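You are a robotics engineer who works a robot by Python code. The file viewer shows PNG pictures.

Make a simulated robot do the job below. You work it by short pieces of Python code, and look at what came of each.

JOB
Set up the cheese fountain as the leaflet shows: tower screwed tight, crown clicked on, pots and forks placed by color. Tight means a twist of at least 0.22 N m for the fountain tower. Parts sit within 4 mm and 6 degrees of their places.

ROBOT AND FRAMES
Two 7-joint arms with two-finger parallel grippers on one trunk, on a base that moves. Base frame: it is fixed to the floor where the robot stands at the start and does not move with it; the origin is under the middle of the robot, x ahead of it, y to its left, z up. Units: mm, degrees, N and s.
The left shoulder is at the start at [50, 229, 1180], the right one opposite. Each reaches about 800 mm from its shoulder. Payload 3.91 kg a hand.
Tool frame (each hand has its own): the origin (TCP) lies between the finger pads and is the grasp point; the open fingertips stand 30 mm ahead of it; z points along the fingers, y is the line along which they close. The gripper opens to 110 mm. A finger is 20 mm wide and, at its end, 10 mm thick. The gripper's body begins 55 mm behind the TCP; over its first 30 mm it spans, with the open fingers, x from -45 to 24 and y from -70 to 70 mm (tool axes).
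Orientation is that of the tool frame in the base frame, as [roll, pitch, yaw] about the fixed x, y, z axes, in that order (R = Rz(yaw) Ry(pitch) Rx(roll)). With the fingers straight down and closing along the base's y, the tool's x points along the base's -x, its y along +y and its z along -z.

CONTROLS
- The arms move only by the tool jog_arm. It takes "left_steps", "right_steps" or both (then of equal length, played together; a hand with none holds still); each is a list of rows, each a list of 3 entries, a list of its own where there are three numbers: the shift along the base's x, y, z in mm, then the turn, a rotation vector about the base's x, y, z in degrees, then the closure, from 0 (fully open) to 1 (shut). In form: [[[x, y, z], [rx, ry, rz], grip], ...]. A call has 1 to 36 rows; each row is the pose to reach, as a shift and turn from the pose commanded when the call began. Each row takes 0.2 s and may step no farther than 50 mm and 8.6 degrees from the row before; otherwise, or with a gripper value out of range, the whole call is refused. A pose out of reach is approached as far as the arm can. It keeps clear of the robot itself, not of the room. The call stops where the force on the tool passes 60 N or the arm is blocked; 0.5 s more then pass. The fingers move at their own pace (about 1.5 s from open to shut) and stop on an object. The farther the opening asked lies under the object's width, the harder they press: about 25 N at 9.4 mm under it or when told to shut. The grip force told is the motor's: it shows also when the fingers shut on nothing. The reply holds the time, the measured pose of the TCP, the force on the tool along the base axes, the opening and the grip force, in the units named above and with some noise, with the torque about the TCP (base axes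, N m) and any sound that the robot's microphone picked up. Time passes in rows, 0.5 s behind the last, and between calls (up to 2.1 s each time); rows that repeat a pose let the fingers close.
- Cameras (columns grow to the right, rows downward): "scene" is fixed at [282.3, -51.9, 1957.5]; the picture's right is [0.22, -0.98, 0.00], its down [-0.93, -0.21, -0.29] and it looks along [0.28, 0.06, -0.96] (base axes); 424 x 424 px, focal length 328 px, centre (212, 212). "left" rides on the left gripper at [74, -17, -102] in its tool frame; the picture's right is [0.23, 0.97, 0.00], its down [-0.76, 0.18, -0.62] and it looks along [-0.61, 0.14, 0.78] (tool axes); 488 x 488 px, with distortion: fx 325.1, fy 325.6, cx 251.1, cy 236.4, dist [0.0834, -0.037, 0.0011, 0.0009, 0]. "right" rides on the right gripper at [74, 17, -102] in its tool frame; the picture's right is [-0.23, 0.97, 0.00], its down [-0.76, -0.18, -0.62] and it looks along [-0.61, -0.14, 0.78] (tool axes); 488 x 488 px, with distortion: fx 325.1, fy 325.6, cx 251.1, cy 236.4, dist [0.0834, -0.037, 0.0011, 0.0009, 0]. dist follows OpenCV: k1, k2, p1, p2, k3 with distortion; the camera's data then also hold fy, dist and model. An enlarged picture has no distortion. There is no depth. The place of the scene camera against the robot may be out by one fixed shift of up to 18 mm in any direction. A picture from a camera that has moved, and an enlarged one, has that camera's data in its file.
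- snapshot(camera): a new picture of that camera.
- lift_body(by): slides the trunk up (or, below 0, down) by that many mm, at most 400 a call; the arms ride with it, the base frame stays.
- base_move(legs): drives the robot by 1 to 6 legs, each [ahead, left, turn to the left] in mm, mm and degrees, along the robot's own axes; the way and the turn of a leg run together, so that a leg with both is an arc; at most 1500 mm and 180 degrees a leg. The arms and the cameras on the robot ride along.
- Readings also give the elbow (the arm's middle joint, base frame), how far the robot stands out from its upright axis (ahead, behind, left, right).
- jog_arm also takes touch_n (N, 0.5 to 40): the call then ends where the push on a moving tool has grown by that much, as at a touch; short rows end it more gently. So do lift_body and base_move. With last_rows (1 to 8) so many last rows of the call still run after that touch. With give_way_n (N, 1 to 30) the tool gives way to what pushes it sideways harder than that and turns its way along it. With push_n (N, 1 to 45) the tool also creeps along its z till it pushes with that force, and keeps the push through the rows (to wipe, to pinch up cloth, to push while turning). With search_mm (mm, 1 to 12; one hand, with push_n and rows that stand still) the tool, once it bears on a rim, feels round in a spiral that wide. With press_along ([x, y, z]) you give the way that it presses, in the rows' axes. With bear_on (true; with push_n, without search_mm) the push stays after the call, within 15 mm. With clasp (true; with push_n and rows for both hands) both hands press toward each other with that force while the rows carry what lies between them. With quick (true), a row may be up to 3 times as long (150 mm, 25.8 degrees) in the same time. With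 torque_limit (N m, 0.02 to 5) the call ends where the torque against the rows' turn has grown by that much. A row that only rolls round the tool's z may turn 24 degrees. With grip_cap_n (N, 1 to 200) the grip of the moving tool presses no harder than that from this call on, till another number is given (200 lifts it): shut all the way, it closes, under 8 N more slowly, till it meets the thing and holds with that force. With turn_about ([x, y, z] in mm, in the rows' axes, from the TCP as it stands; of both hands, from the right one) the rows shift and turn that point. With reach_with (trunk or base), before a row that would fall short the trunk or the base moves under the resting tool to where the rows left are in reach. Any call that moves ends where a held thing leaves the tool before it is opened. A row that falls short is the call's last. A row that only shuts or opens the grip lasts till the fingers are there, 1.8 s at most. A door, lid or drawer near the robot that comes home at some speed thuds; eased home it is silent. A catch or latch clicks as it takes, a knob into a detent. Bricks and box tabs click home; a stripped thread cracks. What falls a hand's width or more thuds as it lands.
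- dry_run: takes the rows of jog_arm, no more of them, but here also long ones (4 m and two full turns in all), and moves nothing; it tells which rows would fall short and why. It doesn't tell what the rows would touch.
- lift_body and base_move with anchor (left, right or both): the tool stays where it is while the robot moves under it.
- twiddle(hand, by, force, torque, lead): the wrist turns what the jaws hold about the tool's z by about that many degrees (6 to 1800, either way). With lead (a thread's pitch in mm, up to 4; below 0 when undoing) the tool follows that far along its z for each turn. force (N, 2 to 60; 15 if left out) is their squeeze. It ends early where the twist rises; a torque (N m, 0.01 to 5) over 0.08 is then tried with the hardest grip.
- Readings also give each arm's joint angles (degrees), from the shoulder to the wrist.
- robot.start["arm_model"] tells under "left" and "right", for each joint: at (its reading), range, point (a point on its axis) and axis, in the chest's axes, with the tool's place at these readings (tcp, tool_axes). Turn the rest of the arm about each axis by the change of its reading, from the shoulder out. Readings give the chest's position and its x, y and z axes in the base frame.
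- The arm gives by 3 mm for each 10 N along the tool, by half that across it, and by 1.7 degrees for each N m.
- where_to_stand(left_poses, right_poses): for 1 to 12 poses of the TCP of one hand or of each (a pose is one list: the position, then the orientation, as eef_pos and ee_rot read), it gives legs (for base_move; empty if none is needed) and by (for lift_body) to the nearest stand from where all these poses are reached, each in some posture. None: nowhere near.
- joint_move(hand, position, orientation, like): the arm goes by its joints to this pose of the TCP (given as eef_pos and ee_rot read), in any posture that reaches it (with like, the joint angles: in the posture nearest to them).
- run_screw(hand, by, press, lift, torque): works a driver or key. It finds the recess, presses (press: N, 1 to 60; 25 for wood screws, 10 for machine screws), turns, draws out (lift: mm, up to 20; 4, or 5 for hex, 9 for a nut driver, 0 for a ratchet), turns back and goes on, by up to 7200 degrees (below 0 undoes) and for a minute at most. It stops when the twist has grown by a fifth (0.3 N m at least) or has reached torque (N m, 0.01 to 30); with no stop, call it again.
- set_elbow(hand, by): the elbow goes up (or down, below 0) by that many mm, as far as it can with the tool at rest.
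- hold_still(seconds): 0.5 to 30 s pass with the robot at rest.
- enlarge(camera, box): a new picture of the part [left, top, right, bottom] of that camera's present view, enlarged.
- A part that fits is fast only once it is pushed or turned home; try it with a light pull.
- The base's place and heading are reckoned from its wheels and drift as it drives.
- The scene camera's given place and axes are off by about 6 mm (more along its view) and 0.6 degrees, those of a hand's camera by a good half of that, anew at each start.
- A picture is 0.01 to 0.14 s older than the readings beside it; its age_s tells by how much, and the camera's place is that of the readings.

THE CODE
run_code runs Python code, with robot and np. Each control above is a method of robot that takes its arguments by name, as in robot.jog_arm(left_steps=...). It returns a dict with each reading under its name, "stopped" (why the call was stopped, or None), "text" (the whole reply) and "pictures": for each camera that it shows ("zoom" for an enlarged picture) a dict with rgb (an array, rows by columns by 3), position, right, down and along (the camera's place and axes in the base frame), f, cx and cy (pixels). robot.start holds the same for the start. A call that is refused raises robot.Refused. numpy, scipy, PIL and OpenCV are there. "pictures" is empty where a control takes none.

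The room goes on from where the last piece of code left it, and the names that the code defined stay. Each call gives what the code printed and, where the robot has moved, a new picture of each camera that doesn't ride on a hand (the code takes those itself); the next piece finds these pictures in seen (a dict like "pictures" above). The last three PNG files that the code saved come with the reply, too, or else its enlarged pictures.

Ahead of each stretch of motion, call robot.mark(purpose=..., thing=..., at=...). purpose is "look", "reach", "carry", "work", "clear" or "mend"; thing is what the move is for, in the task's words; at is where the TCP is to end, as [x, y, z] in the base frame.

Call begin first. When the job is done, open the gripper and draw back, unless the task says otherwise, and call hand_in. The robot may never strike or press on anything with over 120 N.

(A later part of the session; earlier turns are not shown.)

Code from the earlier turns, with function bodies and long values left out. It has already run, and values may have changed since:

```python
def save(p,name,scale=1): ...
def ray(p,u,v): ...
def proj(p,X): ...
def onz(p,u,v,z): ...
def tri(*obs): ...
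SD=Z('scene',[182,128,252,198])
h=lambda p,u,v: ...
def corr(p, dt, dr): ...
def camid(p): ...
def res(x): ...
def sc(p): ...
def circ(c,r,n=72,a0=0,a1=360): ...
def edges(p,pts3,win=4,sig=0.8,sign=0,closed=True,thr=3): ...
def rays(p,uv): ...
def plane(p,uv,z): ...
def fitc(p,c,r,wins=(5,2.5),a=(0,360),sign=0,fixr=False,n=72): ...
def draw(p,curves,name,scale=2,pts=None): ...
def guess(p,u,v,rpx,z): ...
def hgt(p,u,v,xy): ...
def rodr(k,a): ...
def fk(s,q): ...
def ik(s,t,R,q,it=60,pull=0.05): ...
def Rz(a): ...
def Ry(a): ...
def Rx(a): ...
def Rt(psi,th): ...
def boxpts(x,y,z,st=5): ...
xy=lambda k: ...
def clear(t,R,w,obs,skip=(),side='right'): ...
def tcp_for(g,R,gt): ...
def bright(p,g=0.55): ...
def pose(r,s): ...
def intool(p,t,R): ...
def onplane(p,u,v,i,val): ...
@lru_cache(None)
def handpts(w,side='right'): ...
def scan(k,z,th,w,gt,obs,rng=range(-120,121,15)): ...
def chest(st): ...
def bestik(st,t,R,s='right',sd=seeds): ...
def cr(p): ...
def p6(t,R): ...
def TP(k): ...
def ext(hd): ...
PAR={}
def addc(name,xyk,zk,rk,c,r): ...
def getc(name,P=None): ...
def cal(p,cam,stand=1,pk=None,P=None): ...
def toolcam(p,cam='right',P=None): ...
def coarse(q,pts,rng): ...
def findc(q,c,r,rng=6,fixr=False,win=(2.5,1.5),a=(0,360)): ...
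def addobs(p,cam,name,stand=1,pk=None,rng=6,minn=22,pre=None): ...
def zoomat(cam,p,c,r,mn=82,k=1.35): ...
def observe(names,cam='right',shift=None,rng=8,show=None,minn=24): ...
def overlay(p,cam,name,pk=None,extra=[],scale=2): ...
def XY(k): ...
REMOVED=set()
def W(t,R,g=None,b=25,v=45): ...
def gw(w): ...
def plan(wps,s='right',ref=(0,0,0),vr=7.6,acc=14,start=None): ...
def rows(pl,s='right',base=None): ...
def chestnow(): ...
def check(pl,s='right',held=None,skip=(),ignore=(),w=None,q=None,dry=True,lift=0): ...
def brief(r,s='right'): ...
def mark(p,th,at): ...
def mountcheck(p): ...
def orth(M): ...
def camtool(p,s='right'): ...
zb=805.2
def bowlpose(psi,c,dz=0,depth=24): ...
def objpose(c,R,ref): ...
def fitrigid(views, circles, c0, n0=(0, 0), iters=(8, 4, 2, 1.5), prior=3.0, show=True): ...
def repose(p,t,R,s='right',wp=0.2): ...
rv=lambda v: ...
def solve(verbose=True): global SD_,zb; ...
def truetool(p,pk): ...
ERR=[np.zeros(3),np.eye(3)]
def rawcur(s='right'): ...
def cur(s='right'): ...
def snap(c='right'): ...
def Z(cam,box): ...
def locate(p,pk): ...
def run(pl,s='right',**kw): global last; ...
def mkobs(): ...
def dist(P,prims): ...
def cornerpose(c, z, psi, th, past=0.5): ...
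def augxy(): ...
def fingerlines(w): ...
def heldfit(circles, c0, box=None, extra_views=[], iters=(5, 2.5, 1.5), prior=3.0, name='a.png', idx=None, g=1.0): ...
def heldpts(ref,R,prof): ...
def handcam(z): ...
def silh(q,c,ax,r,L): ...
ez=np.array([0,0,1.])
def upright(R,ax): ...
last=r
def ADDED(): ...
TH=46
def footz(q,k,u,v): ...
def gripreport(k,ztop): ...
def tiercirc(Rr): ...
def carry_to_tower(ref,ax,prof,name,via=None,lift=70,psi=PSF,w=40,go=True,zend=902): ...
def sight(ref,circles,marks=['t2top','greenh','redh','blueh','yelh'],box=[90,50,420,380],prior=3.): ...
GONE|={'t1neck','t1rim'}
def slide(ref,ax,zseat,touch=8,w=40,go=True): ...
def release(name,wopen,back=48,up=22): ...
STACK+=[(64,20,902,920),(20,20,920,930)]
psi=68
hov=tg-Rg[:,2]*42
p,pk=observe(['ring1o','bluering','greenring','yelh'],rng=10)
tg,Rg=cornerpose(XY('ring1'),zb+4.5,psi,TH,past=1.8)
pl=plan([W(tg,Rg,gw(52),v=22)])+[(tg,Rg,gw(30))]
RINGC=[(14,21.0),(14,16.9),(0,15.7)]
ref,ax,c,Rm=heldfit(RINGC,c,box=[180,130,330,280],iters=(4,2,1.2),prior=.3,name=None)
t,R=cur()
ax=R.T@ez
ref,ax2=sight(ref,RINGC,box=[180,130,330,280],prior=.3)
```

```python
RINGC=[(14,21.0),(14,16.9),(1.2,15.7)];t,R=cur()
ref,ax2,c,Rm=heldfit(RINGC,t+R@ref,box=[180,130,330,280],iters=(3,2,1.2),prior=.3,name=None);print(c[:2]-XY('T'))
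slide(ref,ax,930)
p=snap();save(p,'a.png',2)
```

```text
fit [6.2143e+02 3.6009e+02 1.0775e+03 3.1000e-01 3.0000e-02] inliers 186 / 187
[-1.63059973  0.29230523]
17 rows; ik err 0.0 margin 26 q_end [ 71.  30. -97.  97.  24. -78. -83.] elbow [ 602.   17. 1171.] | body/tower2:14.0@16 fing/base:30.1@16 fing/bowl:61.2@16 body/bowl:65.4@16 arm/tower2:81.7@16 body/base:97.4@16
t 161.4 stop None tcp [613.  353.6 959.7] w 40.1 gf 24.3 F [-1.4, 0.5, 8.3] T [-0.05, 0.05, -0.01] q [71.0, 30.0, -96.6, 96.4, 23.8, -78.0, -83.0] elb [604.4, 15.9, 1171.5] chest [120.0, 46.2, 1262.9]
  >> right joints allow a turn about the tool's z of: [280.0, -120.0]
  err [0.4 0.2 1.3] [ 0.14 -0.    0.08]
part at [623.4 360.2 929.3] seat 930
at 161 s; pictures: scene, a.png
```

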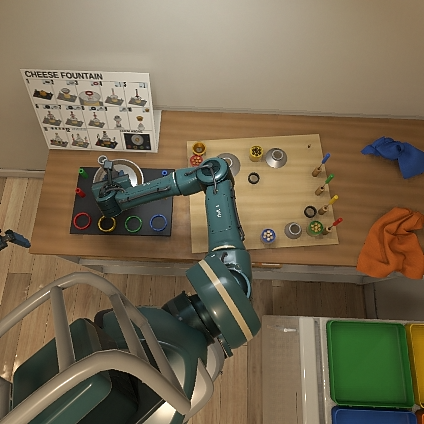

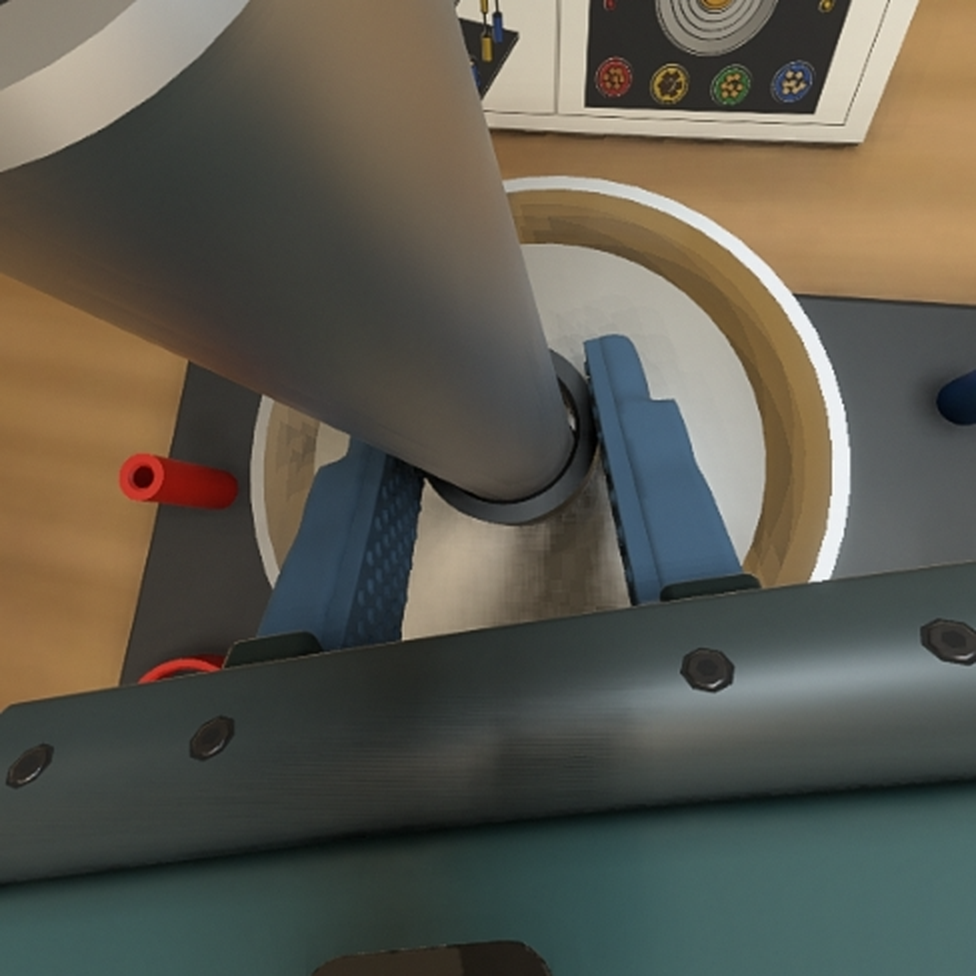

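```python
release('spacer ring',56)
STACK+=[(21,21,930,944)]
def seated(circles,z,box=[150,60,360,270],prior=3,name='b.png'):
    p,pk=observe(['redh','blueh','yelh','b2rim','greenh'],rng=8);solve(False);locate(p,pk)
    ref_,ax_,c,Rm=heldfit(circles,[*XY('F'),z],box=box,iters=(5,2,1.2),prior=prior,name=name,g=.8);print('SEATED at',(c-[*XY('F'),0]).round(1),'expected',z)
seated(RINGC[:2],930,prior=.2)
def reach_to(k,name,z,psi,th,past,w,via,marks,back=42):
    tg,Rg=cornerpose(XY(k),zb+z,psi,th,past=past);hov=tg-Rg[:,2]*back
    pl=plan([W(a,Rg if R_ is None else R_,gw(w),b=60) for a,R_ in via(hov)]+[W(hov,Rg,gw(w))]);q=check(pl)
    check(plan([W(tg,Rg,gw(w-4))],start=(hov,Rg)),q=q,w=w-4,dry=False,skip=(k,))
    return pl,tg
pl,tg=reach_to('t2','second tier',20.7,18,TH,1.0,54,lambda hv:[(np.array([610,200,975]),Rt(25,TH)),(hv+[-35,30,40],None)],None)
```

```text
t 163.3 stop None tcp [572.4 328.9 978.5] w 55.8 gf 0.1 F [0.3, -0.4, -0.2] T [0.01, 0.0, 0.01] q [71.1, 31.7, -96.2, 107.8, 23.8, -86.9, -79.5] elb [607.2, 10.7, 1173.4] chest [120.6, 46.6, 1262.7]
  >> right joints allow a turn about the tool's z of: [270.0, -130.0]
  err [ 1.1 -0.9 -3.2] [-0.25  0.43 -0.1 ]
redh:[ 1.2 -0.6] dr-0.07 n70 | blueh:out | yelh:[0.6 1.2] dr-0.03 n60 | b2rim:[0.7 0.4] dr-0.61 n53 | greenh:[ 0.7 -0.7] dr-0.07 n71
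obs 176 bad [('t4rim', 'scene', None, 0.8)] zb 806.9 F [623. 360.] right [ 0.08 -4.71 -0.88  0.14 -0.05 -0.01]
local error [-0.92 -1.07  1.53] [0.07 0.01 0.04] sd [0.32 0.32 0.21 0.06 0.05 0.03]
fit [ 6.2404e+02  3.5997e+02  9.2972e+02 -0.0000e+00 -1.0000e-02] inliers 92 / 92
SEATED at [  1.    0.  929.7] expected 930
12 rows; ik err 0.0 margin 19 q_end [ 54.  81. -99. 104.   4. -43. -72.] elbow [ 575. -249. 1220.] | fing/tower2:22.9@0 fing/t2:29.4@11 fing/board:49.5@11 fing/bowl:49.9@3 fing/redpot:54.5@9 fing/ring2:58.4@11
dry: every row is in reach
4 rows; ik err 0.0 margin 41 q_end [ 50.  75. -96.  94.   4. -38. -71.] elbow [ 585. -226. 1198.] | fing/board:20.3@3 fing/redpot:49.8@3 body/board:54.2@3 fing/yelpot:54.4@3 fing/crown:55.3@3 fing/ring2:56.2@3
at 163 s; pictures: scene, b.png
```

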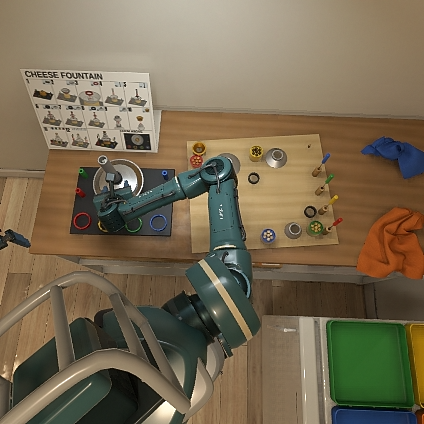

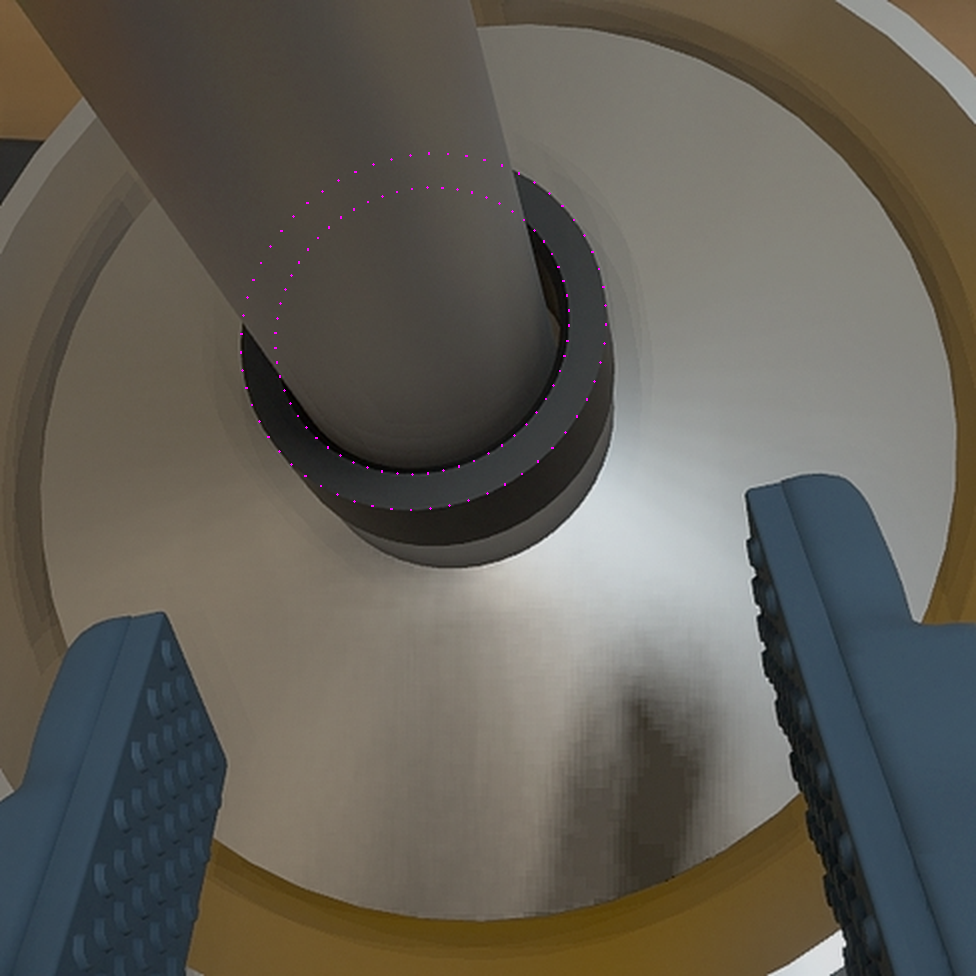

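```python
mark('reach','second tier',tg);run(pl)
p,pk=observe(['t2neck','t2rim','ring2','yelpot','redpot'],rng=10);solve(False);locate(p,pk)
overlay(p,'right','a.png',pk);print(getc('crown'))
```

```text
t 166.1 stop None tcp [768.9   4.8 886.5] w 54.1 gf 0.0 F [0.7, 0.4, -0.4] T [0.0, -0.02, 0.0] q [57.9, 81.2, -103.7, 105.0, 3.8, -43.4, -71.1] elb [576.7, -245.6, 1222.5] chest [120.6, 46.6, 1262.9]
  >> right joints allow a turn about the tool's z of: [250.0, -110.0]
  err [-2.6 -0.7  3.6] [ 0.04  0.11 -0.06]
t2neck:[-0.2 -0. ] dr0.10 n72 | t2rim:[-0.2 -0.1] dr0.18 n56 | ring2:[-0.3 -0.5] dr0.09 n41 | yelpot:[ 0.2 -0.5] dr0.08 n35 | redpot:[-0.3  0.5] dr0.08 n72
obs 181 bad [] zb 807.0 F [623.  359.9] right [ 0.09 -4.7  -0.87  0.14 -0.05 -0.01]
local error [ 0.59  0.21 -0.67] [ 0.05 -0.06 -0.05] sd [0.31 0.31 0.24 0.07 0.06 0.04]
(array([844.4716465 , 131.88431925, 837.9386781 ]), np.float64(26.780313401208495))
at 166 s; pictures: scene, a.png
```

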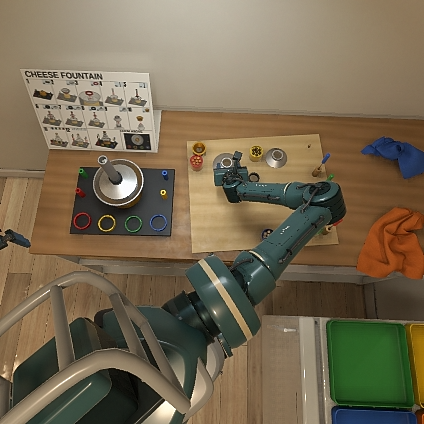

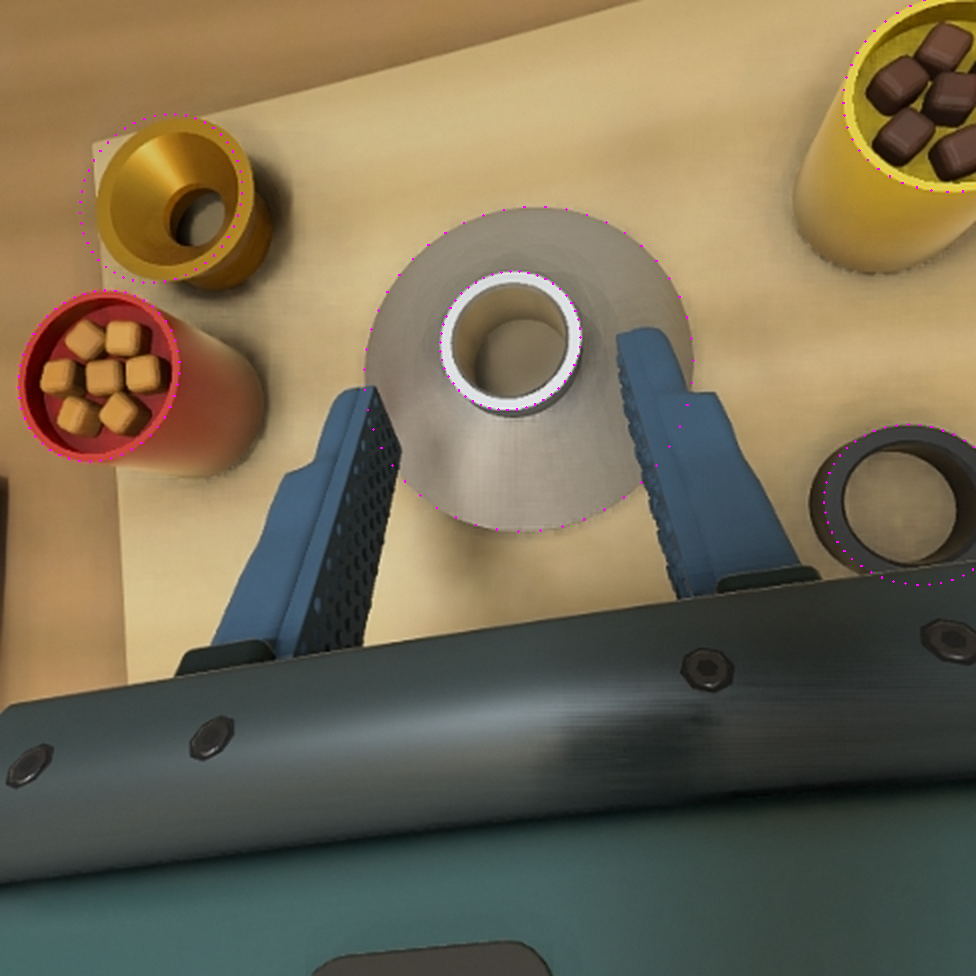

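```python
X,e=tri(h(cal(SD,'scene'),208,244),h(cal(p,'right',1,pk),176,197));print(X,e)
PAR['xy:crown']=X[:2].copy();PAR['z:crown'][0]=X[2];PAR['r:crown'][0]=27.
zc=zoomat('right',p,X,27,k=1.7);print(addobs(zc,'right','crown',1,pk,rng=8));solve(False);locate(p,pk);print(getc('crown'),zb)
overlay(bright(zc,.7),'right','c.png',pk,extra=[circ([*XY('crown'),zb],20)]);qzc=cal(zc,'right',1,pk)
def pick(k,z,psi,th,past,w,wshut,ztop):
    tg,Rg=cornerpose(XY(k),zb+z,psi,th,past=past)
    r=run(plan([W(tg,Rg,gw(w),v=22)])+[(tg,Rg,gw(wshut))]);gripreport(k,ztop)
pick('t2',21,18,TH,1.0,50,28,28)
ref,ax,c,Rm=heldfit(tiercirc(52.95),[*XY('t2'),zb],box=[110,70,400,360],iters=(6,3,2,1.2),name='b.png');print(ref,ax)
REMOVED.add('t2');GONE|={'t2neck','t2rim'}
assert 38<last['right_width']<41 and abs(c[2]-zb)<3
carry_to_tower(ref,ax,[(0,53),(28,20)],'second tier',lift=85,zend=944)
ref,ax=sight(ref,tiercirc(52.95),box=[110,70,400,360])
```

```text
[848.90246005 133.07729514 830.11413762] [0.13509680974584745, 0.13509680974577126]
(array([848.48827664, 133.84520237, 830.11413762]), np.float64(27.102364699254615), 72, 0.020025575403639806)
obs 182 bad [] zb 807.0 F [623.  359.9] right [ 0.08 -4.7  -0.87  0.14 -0.05 -0.01]
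local error [ 0.59  0.21 -0.67] [ 0.04 -0.06 -0.05] sd [0.31 0.31 0.24 0.07 0.06 0.04]
(array([847.95342096, 132.98214708, 831.15935456]), np.float64(26.94703579506559)) 806.9763784272261
t 168.0 stop None tcp [800.3  14.8 855.1] w 38.5 gf 25.1 F [0.6, 0.2, -0.3] T [-0.05, -0.01, 0.01] q [57.7, 74.0, -105.5, 93.2, 3.2, -38.7, -68.6] elb [592.5, -219.1, 1205.0] chest [120.7, 46.7, 1265.2]
  >> right joints allow a turn about the tool's z of: [360.0, -120.0]
  err [ 1.7  1.3 -1.2] [-0.45 -0.11 -0.05]
corner above board 19.8 top centre in tool [-5.6  0.5 22.2]
fit [ 8.1364e+02  1.9310e+01  8.0658e+02  1.5000e-01 -4.0000e-02] inliers 188 / 188
[-25.0475605   -0.54677598  42.93574143] [ 0.71788889  0.01027961 -0.6960818 ]
17 rows; ik err 0.0 margin 23 q_end [ 87.  33. -88. 105.  42. -90. -92.] elbow [ 617.   14. 1250.] | fing/tower2:24.9@16 fing/board:26.5@0 held/tower2:27.3@12 held/redpot:34.3@0 held/crown:38.6@1 held/yelpot:39.5@1
t 171.8 stop None tcp [ 610.6  352.2 1123.4] w 38.5 gf 25.1 F [-0.4, 0.1, -0.8] T [-0.04, 0.01, 0.0] q [89.1, 32.9, -90.4, 105.9, 42.7, -89.4, -90.2] elb [619.3, 15.1, 1260.5] chest [123.4, 47.1, 1262.5]
  >> right joints allow a turn about the tool's z of: [340.0, -110.0]
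  err [-0.3 -0.8 -0.5] [ 0.51 -0.39  0.17]
t2top:[ 0.6 -0.2] dr-0.00 n72 | greenh:[ 0.7 -0.1] dr0.05 n35 | redh:miss | blueh:[0.7 0.1] dr0.00 n72 | yelh:[0.7 0.1] dr0.01 n35
obs 186 bad [] zb 807.0 F [623.  359.9] right [ 0.08 -4.7  -0.87  0.14 -0.05 -0.01]
local error [-0.73  0.36  0.16] [-0.04  0.12 -0.04] sd [0.26 0.31 0.22 0.04 0.04 0.03]
fit [ 6.21700e+02  3.59620e+02  1.07586e+03  4.40000e-01 -1.90000e-01] inliers 181 / 181
ref [-24.95  -0.55  42.92] moved in grip [ 0.1  -0.   -0.02] bottom - tower [-1.42 -0.17  4.96] lean [-0.19 -0.44]
at 172 s; pictures: scene, c.png, b.png, a.png
```

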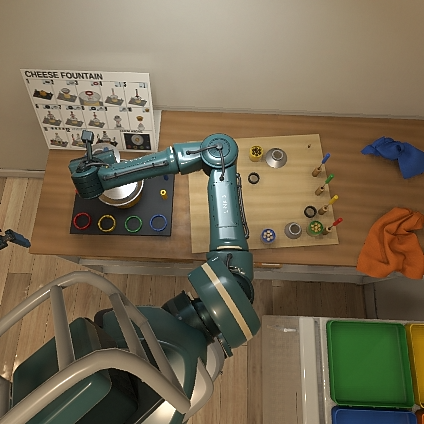

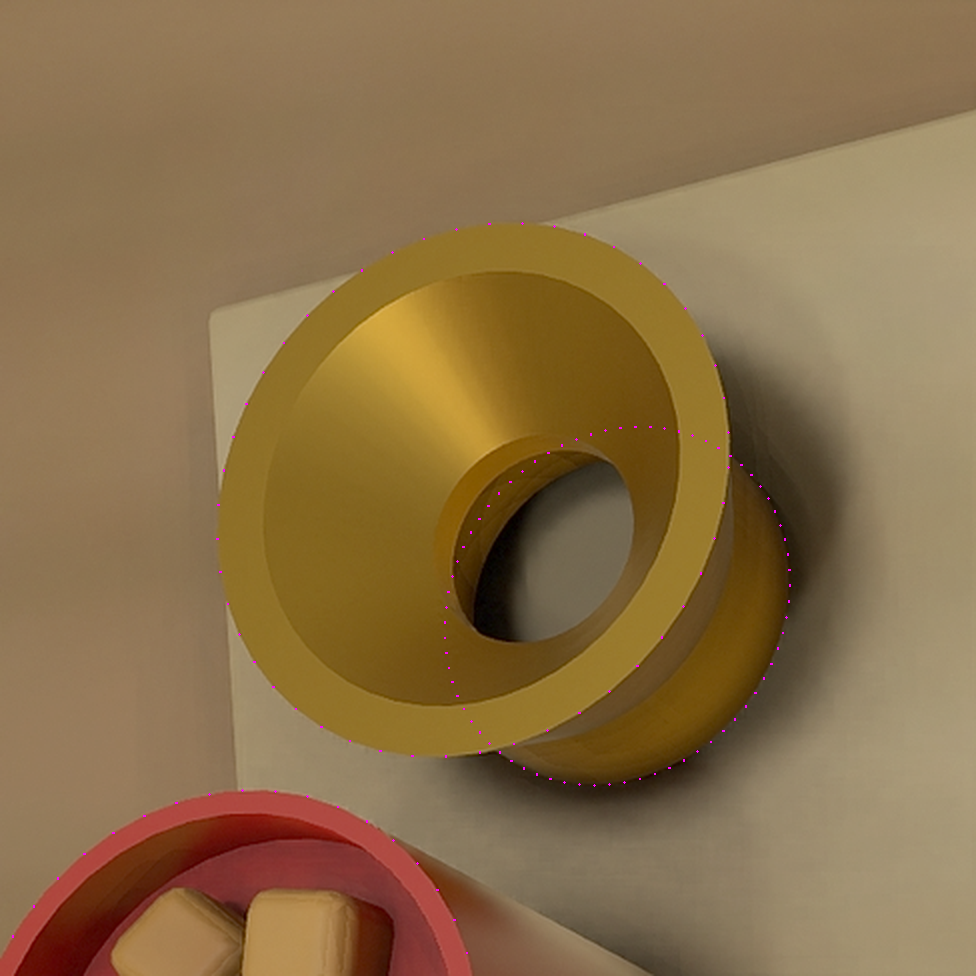

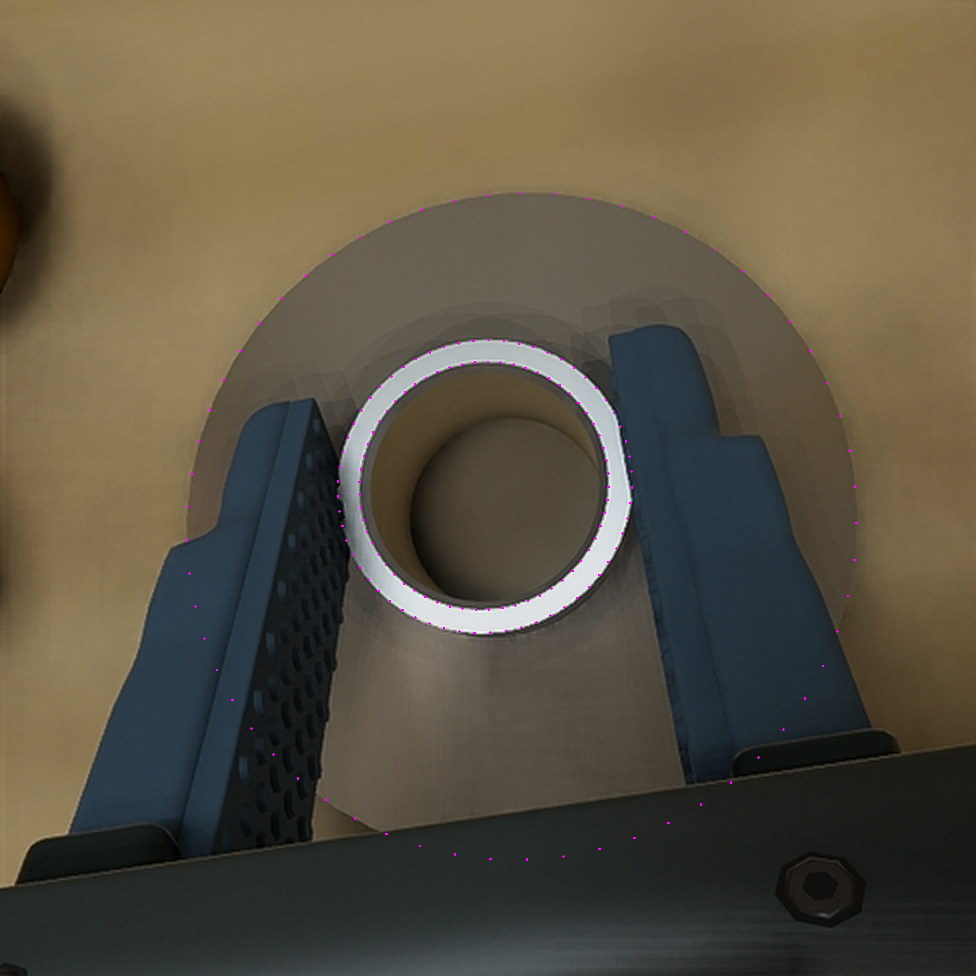

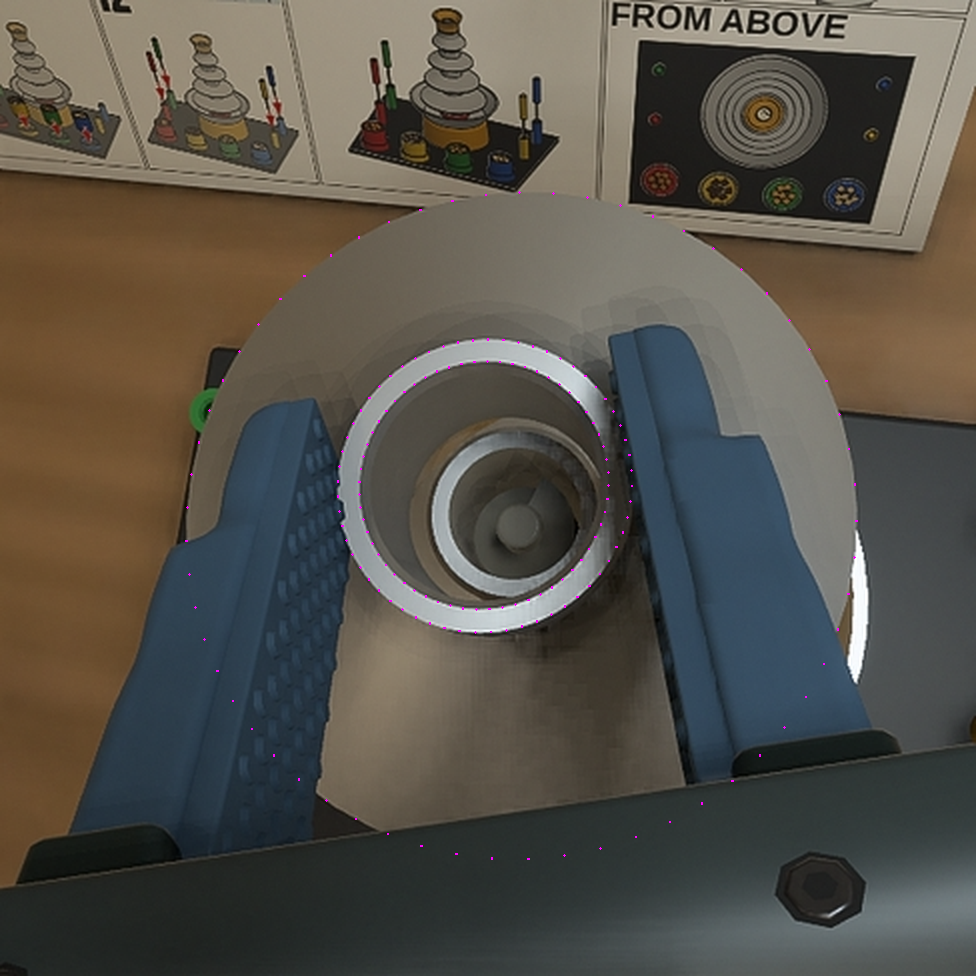

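```python
slide(ref,ax,944.3)
```

```text
15 rows; ik err 0.0 margin 26 q_end [ 77.  31. -99. 100.  29. -80. -82.] elbow [ 611.   20. 1195.] | body/tower2:21.2@11 fing/base:58.1@14 fing/bowl:81.9@14 arm/tower2:89.5@14 body/bowl:96.3@14 body/base:121.0@14
t 177.8 stop None tcp [611.6 353.6 991.7] w 38.5 gf 24.5 F [-0.1, -1.4, 5.3] T [0.02, -0.02, -0.03] q [76.6, 30.4, -98.6, 98.9, 28.9, -79.6, -82.6] elb [611.5, 21.2, 1196.4] chest [120.7, 45.8, 1263.8]
  >> right joints allow a turn about the tool's z of: [300.0, -120.0]
  err [-0.5  0.8  1.8] [ 0.06  0.05 -0.12]
part at [622.5 360.7 944.1] seat 944.3
at 178 s; pictures: scene
```

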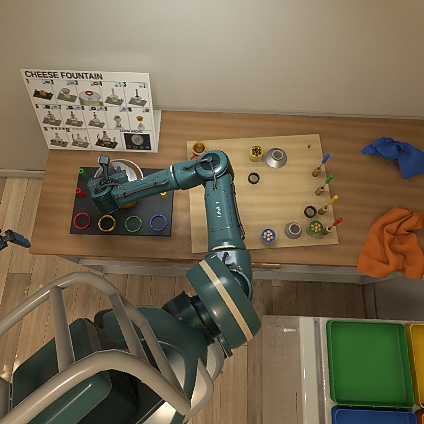

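```python
release('second tier',54)
STACK+=[(53,20,944,962),(20,20,962,972)]
seated(tiercirc(52.95),944,box=[90,30,420,360])
ERR[0]=np.array([.3,0,0]);ERR[1]=np.eye(3)
pl,tg=reach_to('ring2','spacer',4.8,10,TH,1.5,56,lambda hv:[(np.array([600,200,1000]),Rt(22,TH)),(hv+[-30,40,40],None)],None)
mark('reach','second spacer ring',tg);run(pl)
p,pk=observe(['ring2','yelpot','t3neck','t3rim'],rng=10);solve(False);locate(p,pk)
overlay(p,'right','a.png',pk)
```

```text
t 179.6 stop None tcp [ 568.9  329.7 1012. ] w 54.3 gf 0.0 F [0.0, -0.5, 0.5] T [-0.03, -0.01, -0.01] q [77.3, 31.6, -97.9, 110.0, 29.4, -88.5, -78.5] elb [610.4, 14.6, 1201.4] chest [121.2, 46.3, 1263.6]
  >> right joints allow a turn about the tool's z of: [290.0, -130.0]
  err [-0.7 -0.6 -1.7] [0.08 0.28 0.02]
redh:[-0.2  0.9] dr0.00 n71 | blueh:[-0.2  0.6] dr0.01 n72 | yelh:[-0.2  0.6] dr-0.00 n72 | b2rim:[-0.2  0.7] dr0.05 n53 | greenh:[-0.1  1. ] dr0.01 n70
obs 191 bad [] zb 807.0 F [623. 360.] right [ 0.08 -4.7  -0.87  0.14 -0.05 -0.01]
local error [ 0.71 -0.57 -0.32] [-0.08  0.06 -0.04] sd [0.31 0.34 0.19 0.06 0.05 0.03]
fit [ 6.2360e+02  3.6057e+02  9.4420e+02 -3.0000e-02 -1.0000e-02] inliers 134 / 134
SEATED at [6.000e-01 6.000e-01 9.442e+02] expected 944
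14 rows; ik err 0.0 margin 13 q_end [  49.   90. -108.  108.  -11.  -44.  -52.] elbow [ 550. -285. 1248.] | fing/tower2:25.0@0 fing/ring2:27.6@13 fing/board:33.6@13 body/board:67.5@13 body/tower2:71.8@0 fing/bowl:75.0@3
dry: every row is in reach
4 rows; ik err 0.0 margin 37 q_end [  45.   84. -104.   98.  -11.  -40.  -50.] elbow [ 565. -265. 1224.] | fing/board:4.4@3 body/board:38.3@3 fing/t3:52.5@3 fing/yelpot:55.8@3 body/ring2:62.4@3 body/bluepot:76.3@0
t 182.8 stop None tcp [ 740.  -100.4  868.4] w 55.5 gf 0.1 F [-0.4, 0.0, -0.8] T [-0.01, 0.01, 0.01] q [55.5, 90.6, -113.4, 108.1, -10.3, -43.0, -52.8] elb [549.0, -287.5, 1246.3] chest [121.1, 46.2, 1263.3]
  >> right joints allow a turn about the tool's z of: [220.0, -120.0]
  err [ 0.5 -0.6 -0.2] [-0.19  0.27  0.36]
ring2:[-0.1 -0.4] dr0.01 n70 | yelpot:out | t3neck:out | t3rim:out
obs 192 bad [] zb 807.0 F [623. 360.] right [ 0.08 -4.71 -0.87  0.14 -0.05 -0.01]
local error [ 0.48  0.44 -0.22] [ 0.03 -0.   -0.04] sd [0.38 0.37 0.45 0.09 0.09 0.1 ]
at 183 s; pictures: scene, b.png, a.png
```

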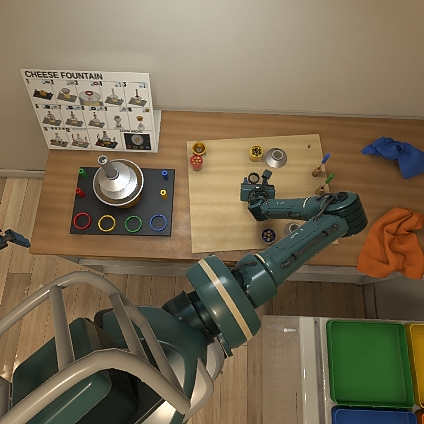

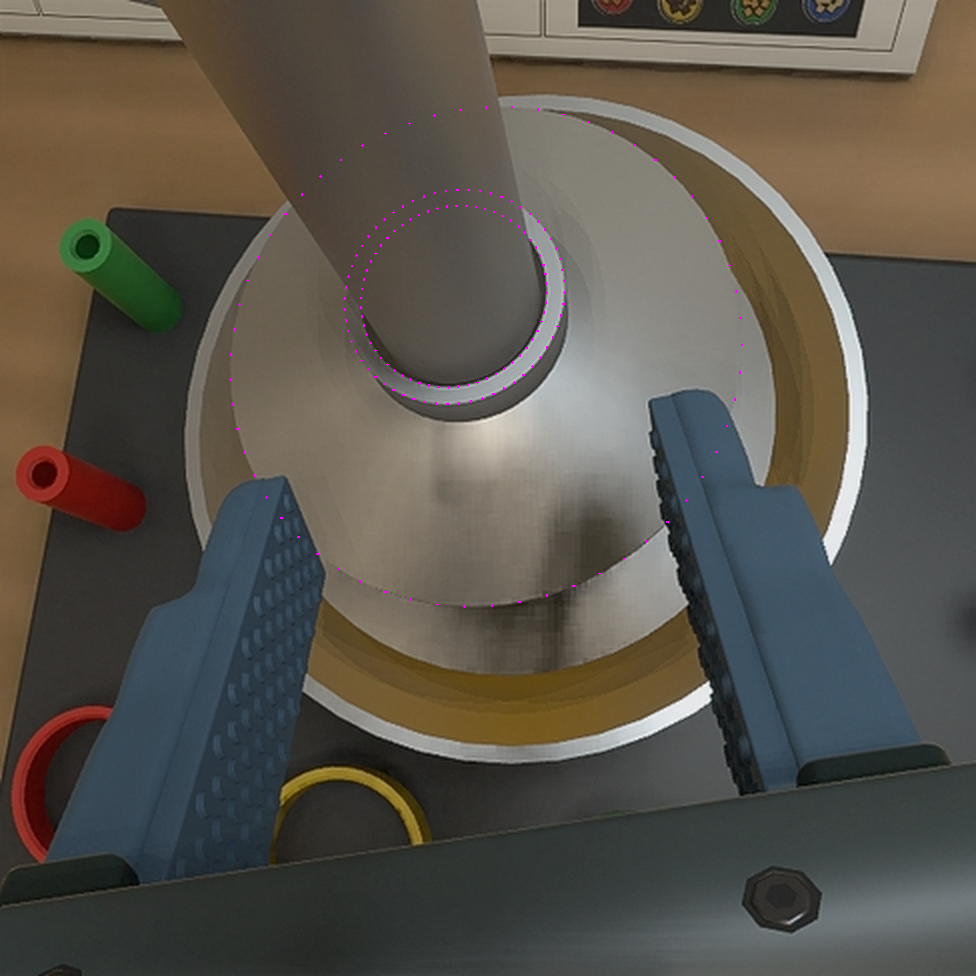

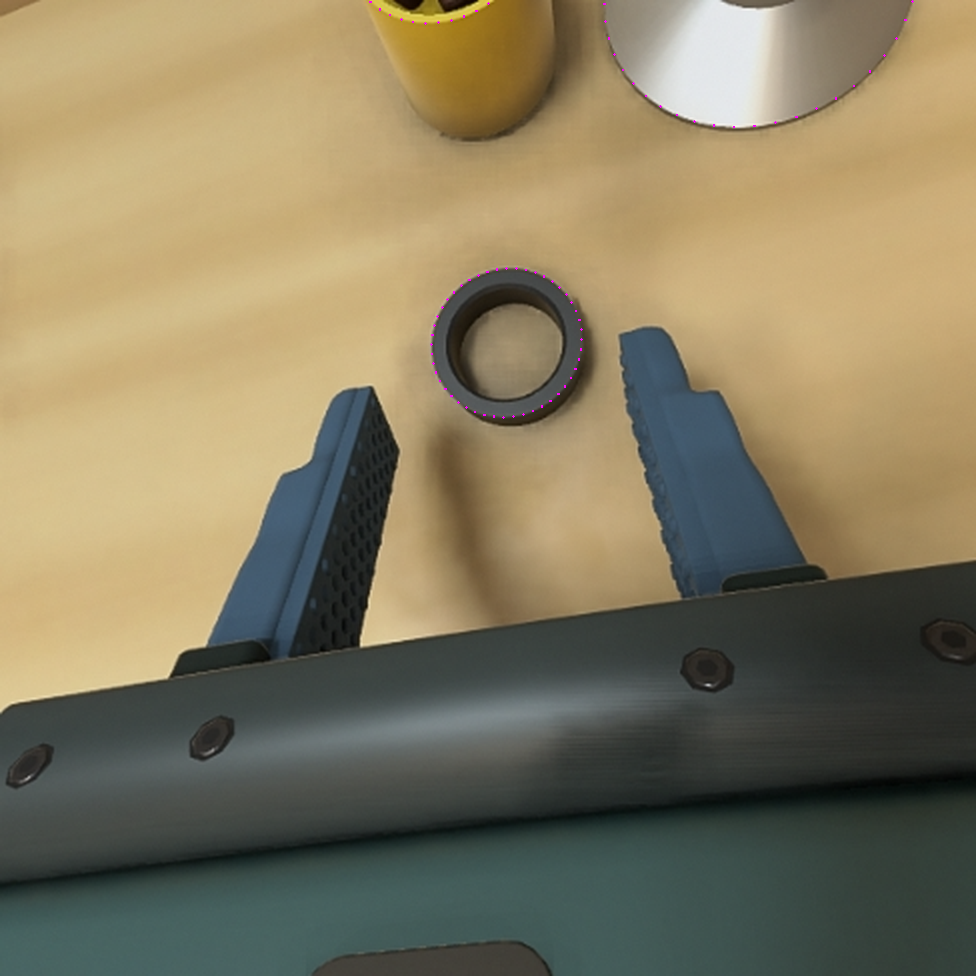

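```python
pick('ring2',4.8,10,TH,1.5,52,30,14)
ref,ax,c,Rm=heldfit(RINGC,[*XY('ring2'),zb],box=[180,130,330,280],iters=(8,4,2,1.2),prior=.3,name='b.png',g=.7);t,R=cur();ax=R.T@ez
REMOVED.add('ring2');GONE.add('ring2')
assert 39<last['right_width']<43 and abs(c[2]-zb)<3
carry_to_tower(ref,ax,[(0,21),(14,21)],'second spacer ring',lift=55,zend=972)
ref,ax2=sight(ref,RINGC,box=[180,130,330,280],prior=.3)
```

```text
t 184.7 stop None tcp [769.3 -93.9 839. ] w 40.6 gf 24.6 F [0.2, -0.3, -0.5] T [-0.01, -0.02, 0.02] q [54.1, 83.8, -113.3, 98.1, -11.0, -40.1, -48.6] elb [569.1, -263.5, 1226.1] chest [121.1, 46.3, 1263.3]
  >> right joints allow a turn about the tool's z of: [220.0, -130.0]
  err [ 0.2  1.2 -0.7] [-0.02 -0.12 -0.11]
corner above board 4.2 top centre in tool [-3.8  1.1 21.8]
fit [ 7.8333e+02 -9.0760e+01  8.0639e+02  3.0000e-02  3.0000e-02] inliers 189 / 189
18 rows; ik err 0.0 margin 16 q_end [ 82.  33. -85. 106.  38. -90. -93.] elbow [ 617.   11. 1229.] | held/tower2:7.6@17 fing/tower2:10.3@17 fing/board:11.1@0 body/board:44.8@0 held/yelpot:46.3@0 fing/yelpot:53.8@1
t 188.8 stop None tcp [ 610.9  351.2 1108.1] w 40.6 gf 25.6 F [-0.5, 0.6, -0.5] T [-0.03, 0.0, -0.01] q [88.7, 33.5, -92.6, 106.2, 41.6, -87.3, -88.8] elb [616.2, 12.1, 1252.6] chest [121.2, 46.6, 1260.8]
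  >> right joints allow a turn about the tool's z of: [340.0, -110.0]
  err [ 0.1 -1.   0.1] [ 0.03 -0.34 -0.02]
t2top:[-0.6  0. ] dr-0.03 n72 | greenh:[-0.5 -0.3] dr-0.01 n72 | redh:miss | blueh:[-0.6  0.2] dr-0.00 n72 | yelh:[-0.6  0.2] dr-0.00 n25
obs 196 bad [] zb 807.0 F [623. 360.] right [ 0.08 -4.71 -0.87  0.14 -0.05 -0.01]
local error [ 0.54 -0.25  0.18] [0.04 0.02 0.03] sd [0.24 0.27 0.2  0.04 0.03 0.03]
fit [ 6.2351e+02  3.5823e+02  1.0760e+03  7.0000e-02 -2.5000e-01] inliers 192 / 192
ref [-13.67  -0.35  32.47] moved in grip [0.09 0.   0.06] bottom - tower [ 0.44 -1.59  5.1 ] lean [-0.25 -0.07]
at 189 s; pictures: scene, b.png, a.png
```

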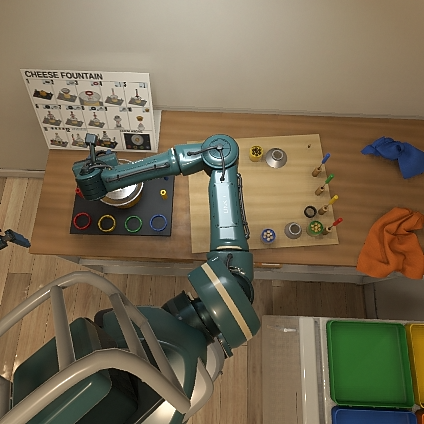

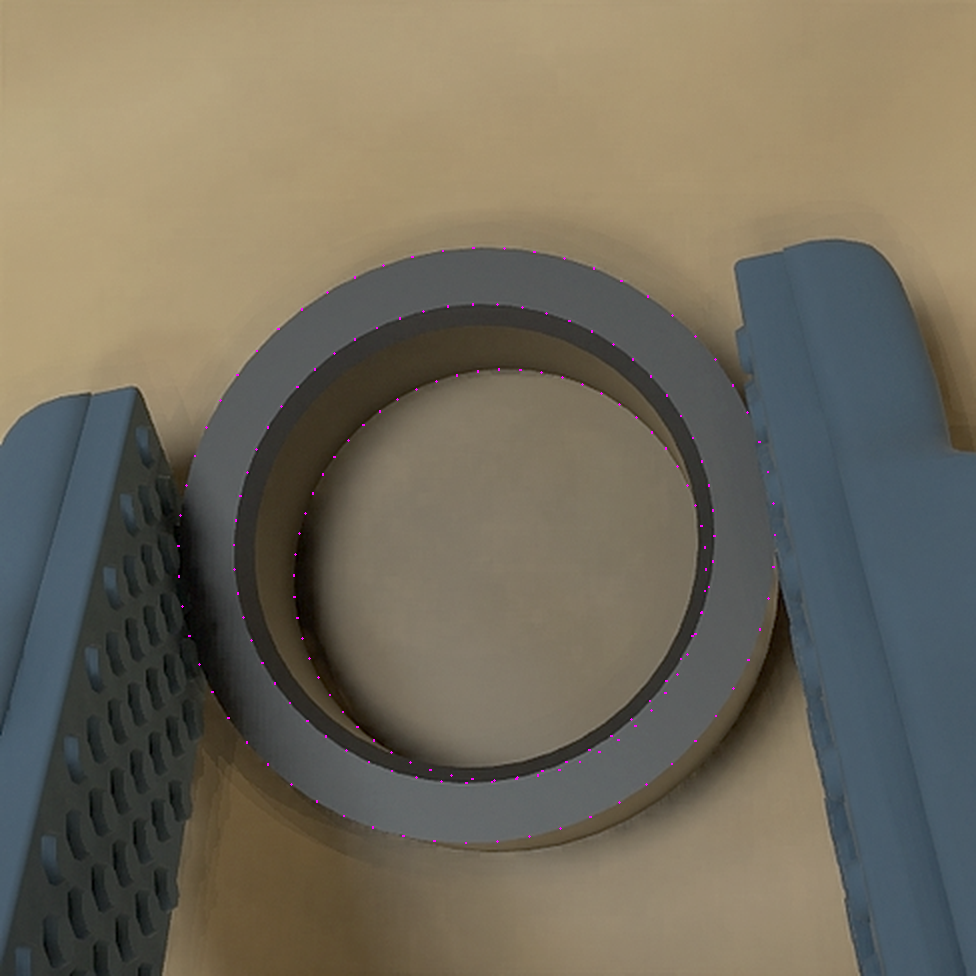

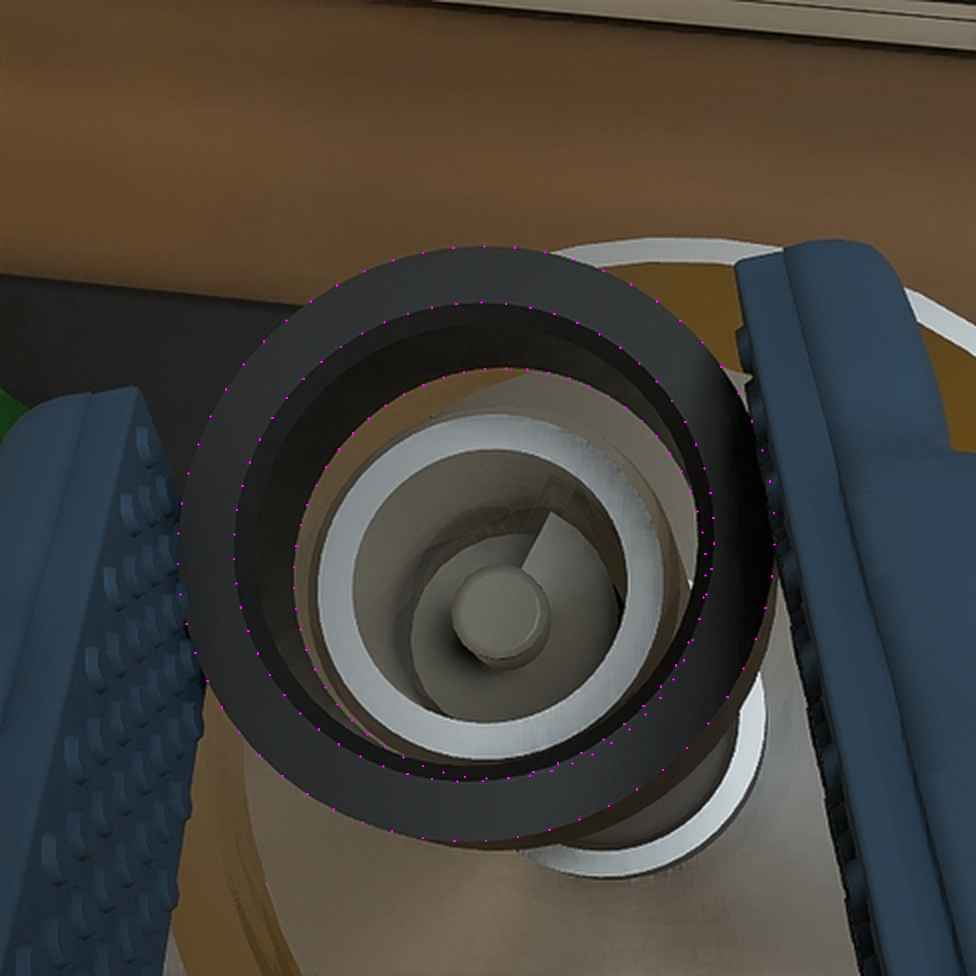

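```python
slide(ref,ax,972.5)
```

```text
13 rows; ik err 0.0 margin 28 q_end [ 78.  32. -98. 101.  30. -80. -83.] elbow [ 612.   16. 1202.] | body/tower2:21.9@10 fing/base:70.7@12 fing/bowl:91.9@12 arm/tower2:95.2@12 body/bowl:109.0@12 body/base:130.9@12
t 193.7 stop None tcp [ 611.6  354.2 1004.6] w 40.6 gf 24.9 F [0.6, -0.2, 2.1] T [-0.02, -0.05, -0.02] q [78.3, 31.2, -98.3, 100.8, 30.3, -80.2, -82.8] elb [612.2, 17.6, 1201.1] chest [121.1, 46.4, 1260.9]
  >> right joints allow a turn about the tool's z of: [300.0, -120.0]
  err [1.  1.3 1.9] [-0.05 -0.03 -0.13]
part at [624.1 361.1 972.4] seat 972.5
at 194 s; pictures: scene
```

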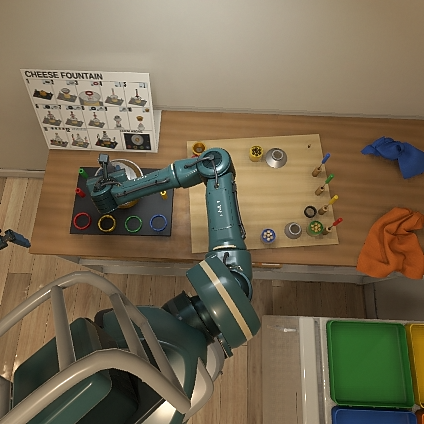

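```python
release('second spacer ring',56)
STACK+=[(21,21,972,986)]
seated(RINGC[:2],972.2,prior=.2)
ERR[0]=np.array([.3,0,0]);ERR[1]=np.eye(3)
pl,tg=reach_to('t3','third tier',21,12,TH,1.0,54,lambda hv:[(np.array([600,200,1010]),Rt(24,TH)),(hv+[-50,25,50],None)],None)
mark('reach','third tier',tg);run(pl)
p,pk=observe(['t3neck','t3rim','yelpot'],rng=10);solve(False);locate(p,pk)
overlay(p,'right','a.png',pk)
```

```text
t 195.1 stop None tcp [ 568.8  330.1 1025. ] w 55.7 gf 0.1 F [-0.2, -0.2, 0.3] T [-0.01, 0.02, 0.0] q [79.2, 32.1, -97.3, 111.2, 31.3, -88.7, -78.9] elb [612.7, 12.3, 1208.0] chest [121.2, 46.6, 1260.8]
  >> right joints allow a turn about the tool's z of: [290.0, -130.0]
  err [-1.1 -0.2 -1.6] [0.04 0.49 0.09]
redh:[-0.2  0.8] dr-0.01 n71 | blueh:[-0.4  0.6] dr0.00 n72 | yelh:[-0.4  0.7] dr-0.00 n72 | b2rim:[-0.2  0.7] dr-0.02 n52 | greenh:[-0.1  0.7] dr0.01 n70
obs 201 bad [] zb 806.9 F [623. 360.] right [ 0.08 -4.71 -0.87  0.14 -0.05 -0.01]
local error [ 0.56 -0.31 -0.23] [ 0.01 -0.02  0.  ] sd [0.32 0.34 0.19 0.06 0.05 0.03]
fit [ 6.2263e+02  3.6044e+02  9.7168e+02 -0.0000e+00 -1.0000e-02] inliers 92 / 92
SEATED at [-3.000e-01  5.000e-01  9.717e+02] expected 972.2
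17 rows; ik err 0.0 margin 11 q_end [  60.   92. -112.   85.  -10.  -17.  -55.] elbow [ 546. -290. 1251.] | fing/tower2:26.0@0 fing/yelpot:28.7@16 fing/t3:29.6@16 fing/board:49.8@16 body/bluefork:71.8@16 body/tower2:72.2@0
dry: every row is in reach
4 rows; ik err 0.0 margin 36 q_end [  53.   84. -108.   73.  -18.  -14.  -43.] elbow [ 568. -261. 1224.] | fing/yelpot:19.1@3 fing/board:20.6@3 body/yelpot:53.2@3 body/board:54.5@3 body/t3:65.1@3 body/bluefork:71.8@0
t 199.1 stop None tcp [ 845.  -170.9  883.6] w 54.9 gf 0.0 F [-0.1, -0.4, -0.3] T [-0.01, -0.01, -0.01] q [72.0, 91.7, -124.6, 84.9, -12.0, -17.8, -53.0] elb [547.4, -289.9, 1252.2] chest [121.5, 46.0, 1264.0]
  >> right joints allow a turn about the tool's z of: [230.0, -120.0]
  err [ 0.5 -1.7 -1.2] [ 0.02 -0.41 -0.07]
t3neck:[ 0.4 -0.9] dr-0.16 n72 | t3rim:[ 0.5 -0.8] dr-0.32 n58 | yelpot:[ 0.4 -1.7] dr-0.26 n72
obs 204 bad [('t4rim', 'scene', None, 0.8)] zb 806.8 F [623. 360.] right [ 0.08 -4.73 -0.88  0.14 -0.05 -0.01]
local error [-0.86  0.92  1.35] [ 0.1   0.08 -0.02] sd [0.37 0.36 0.28 0.08 0.08 0.07]
at 199 s; pictures: scene, b.png, a.png
```

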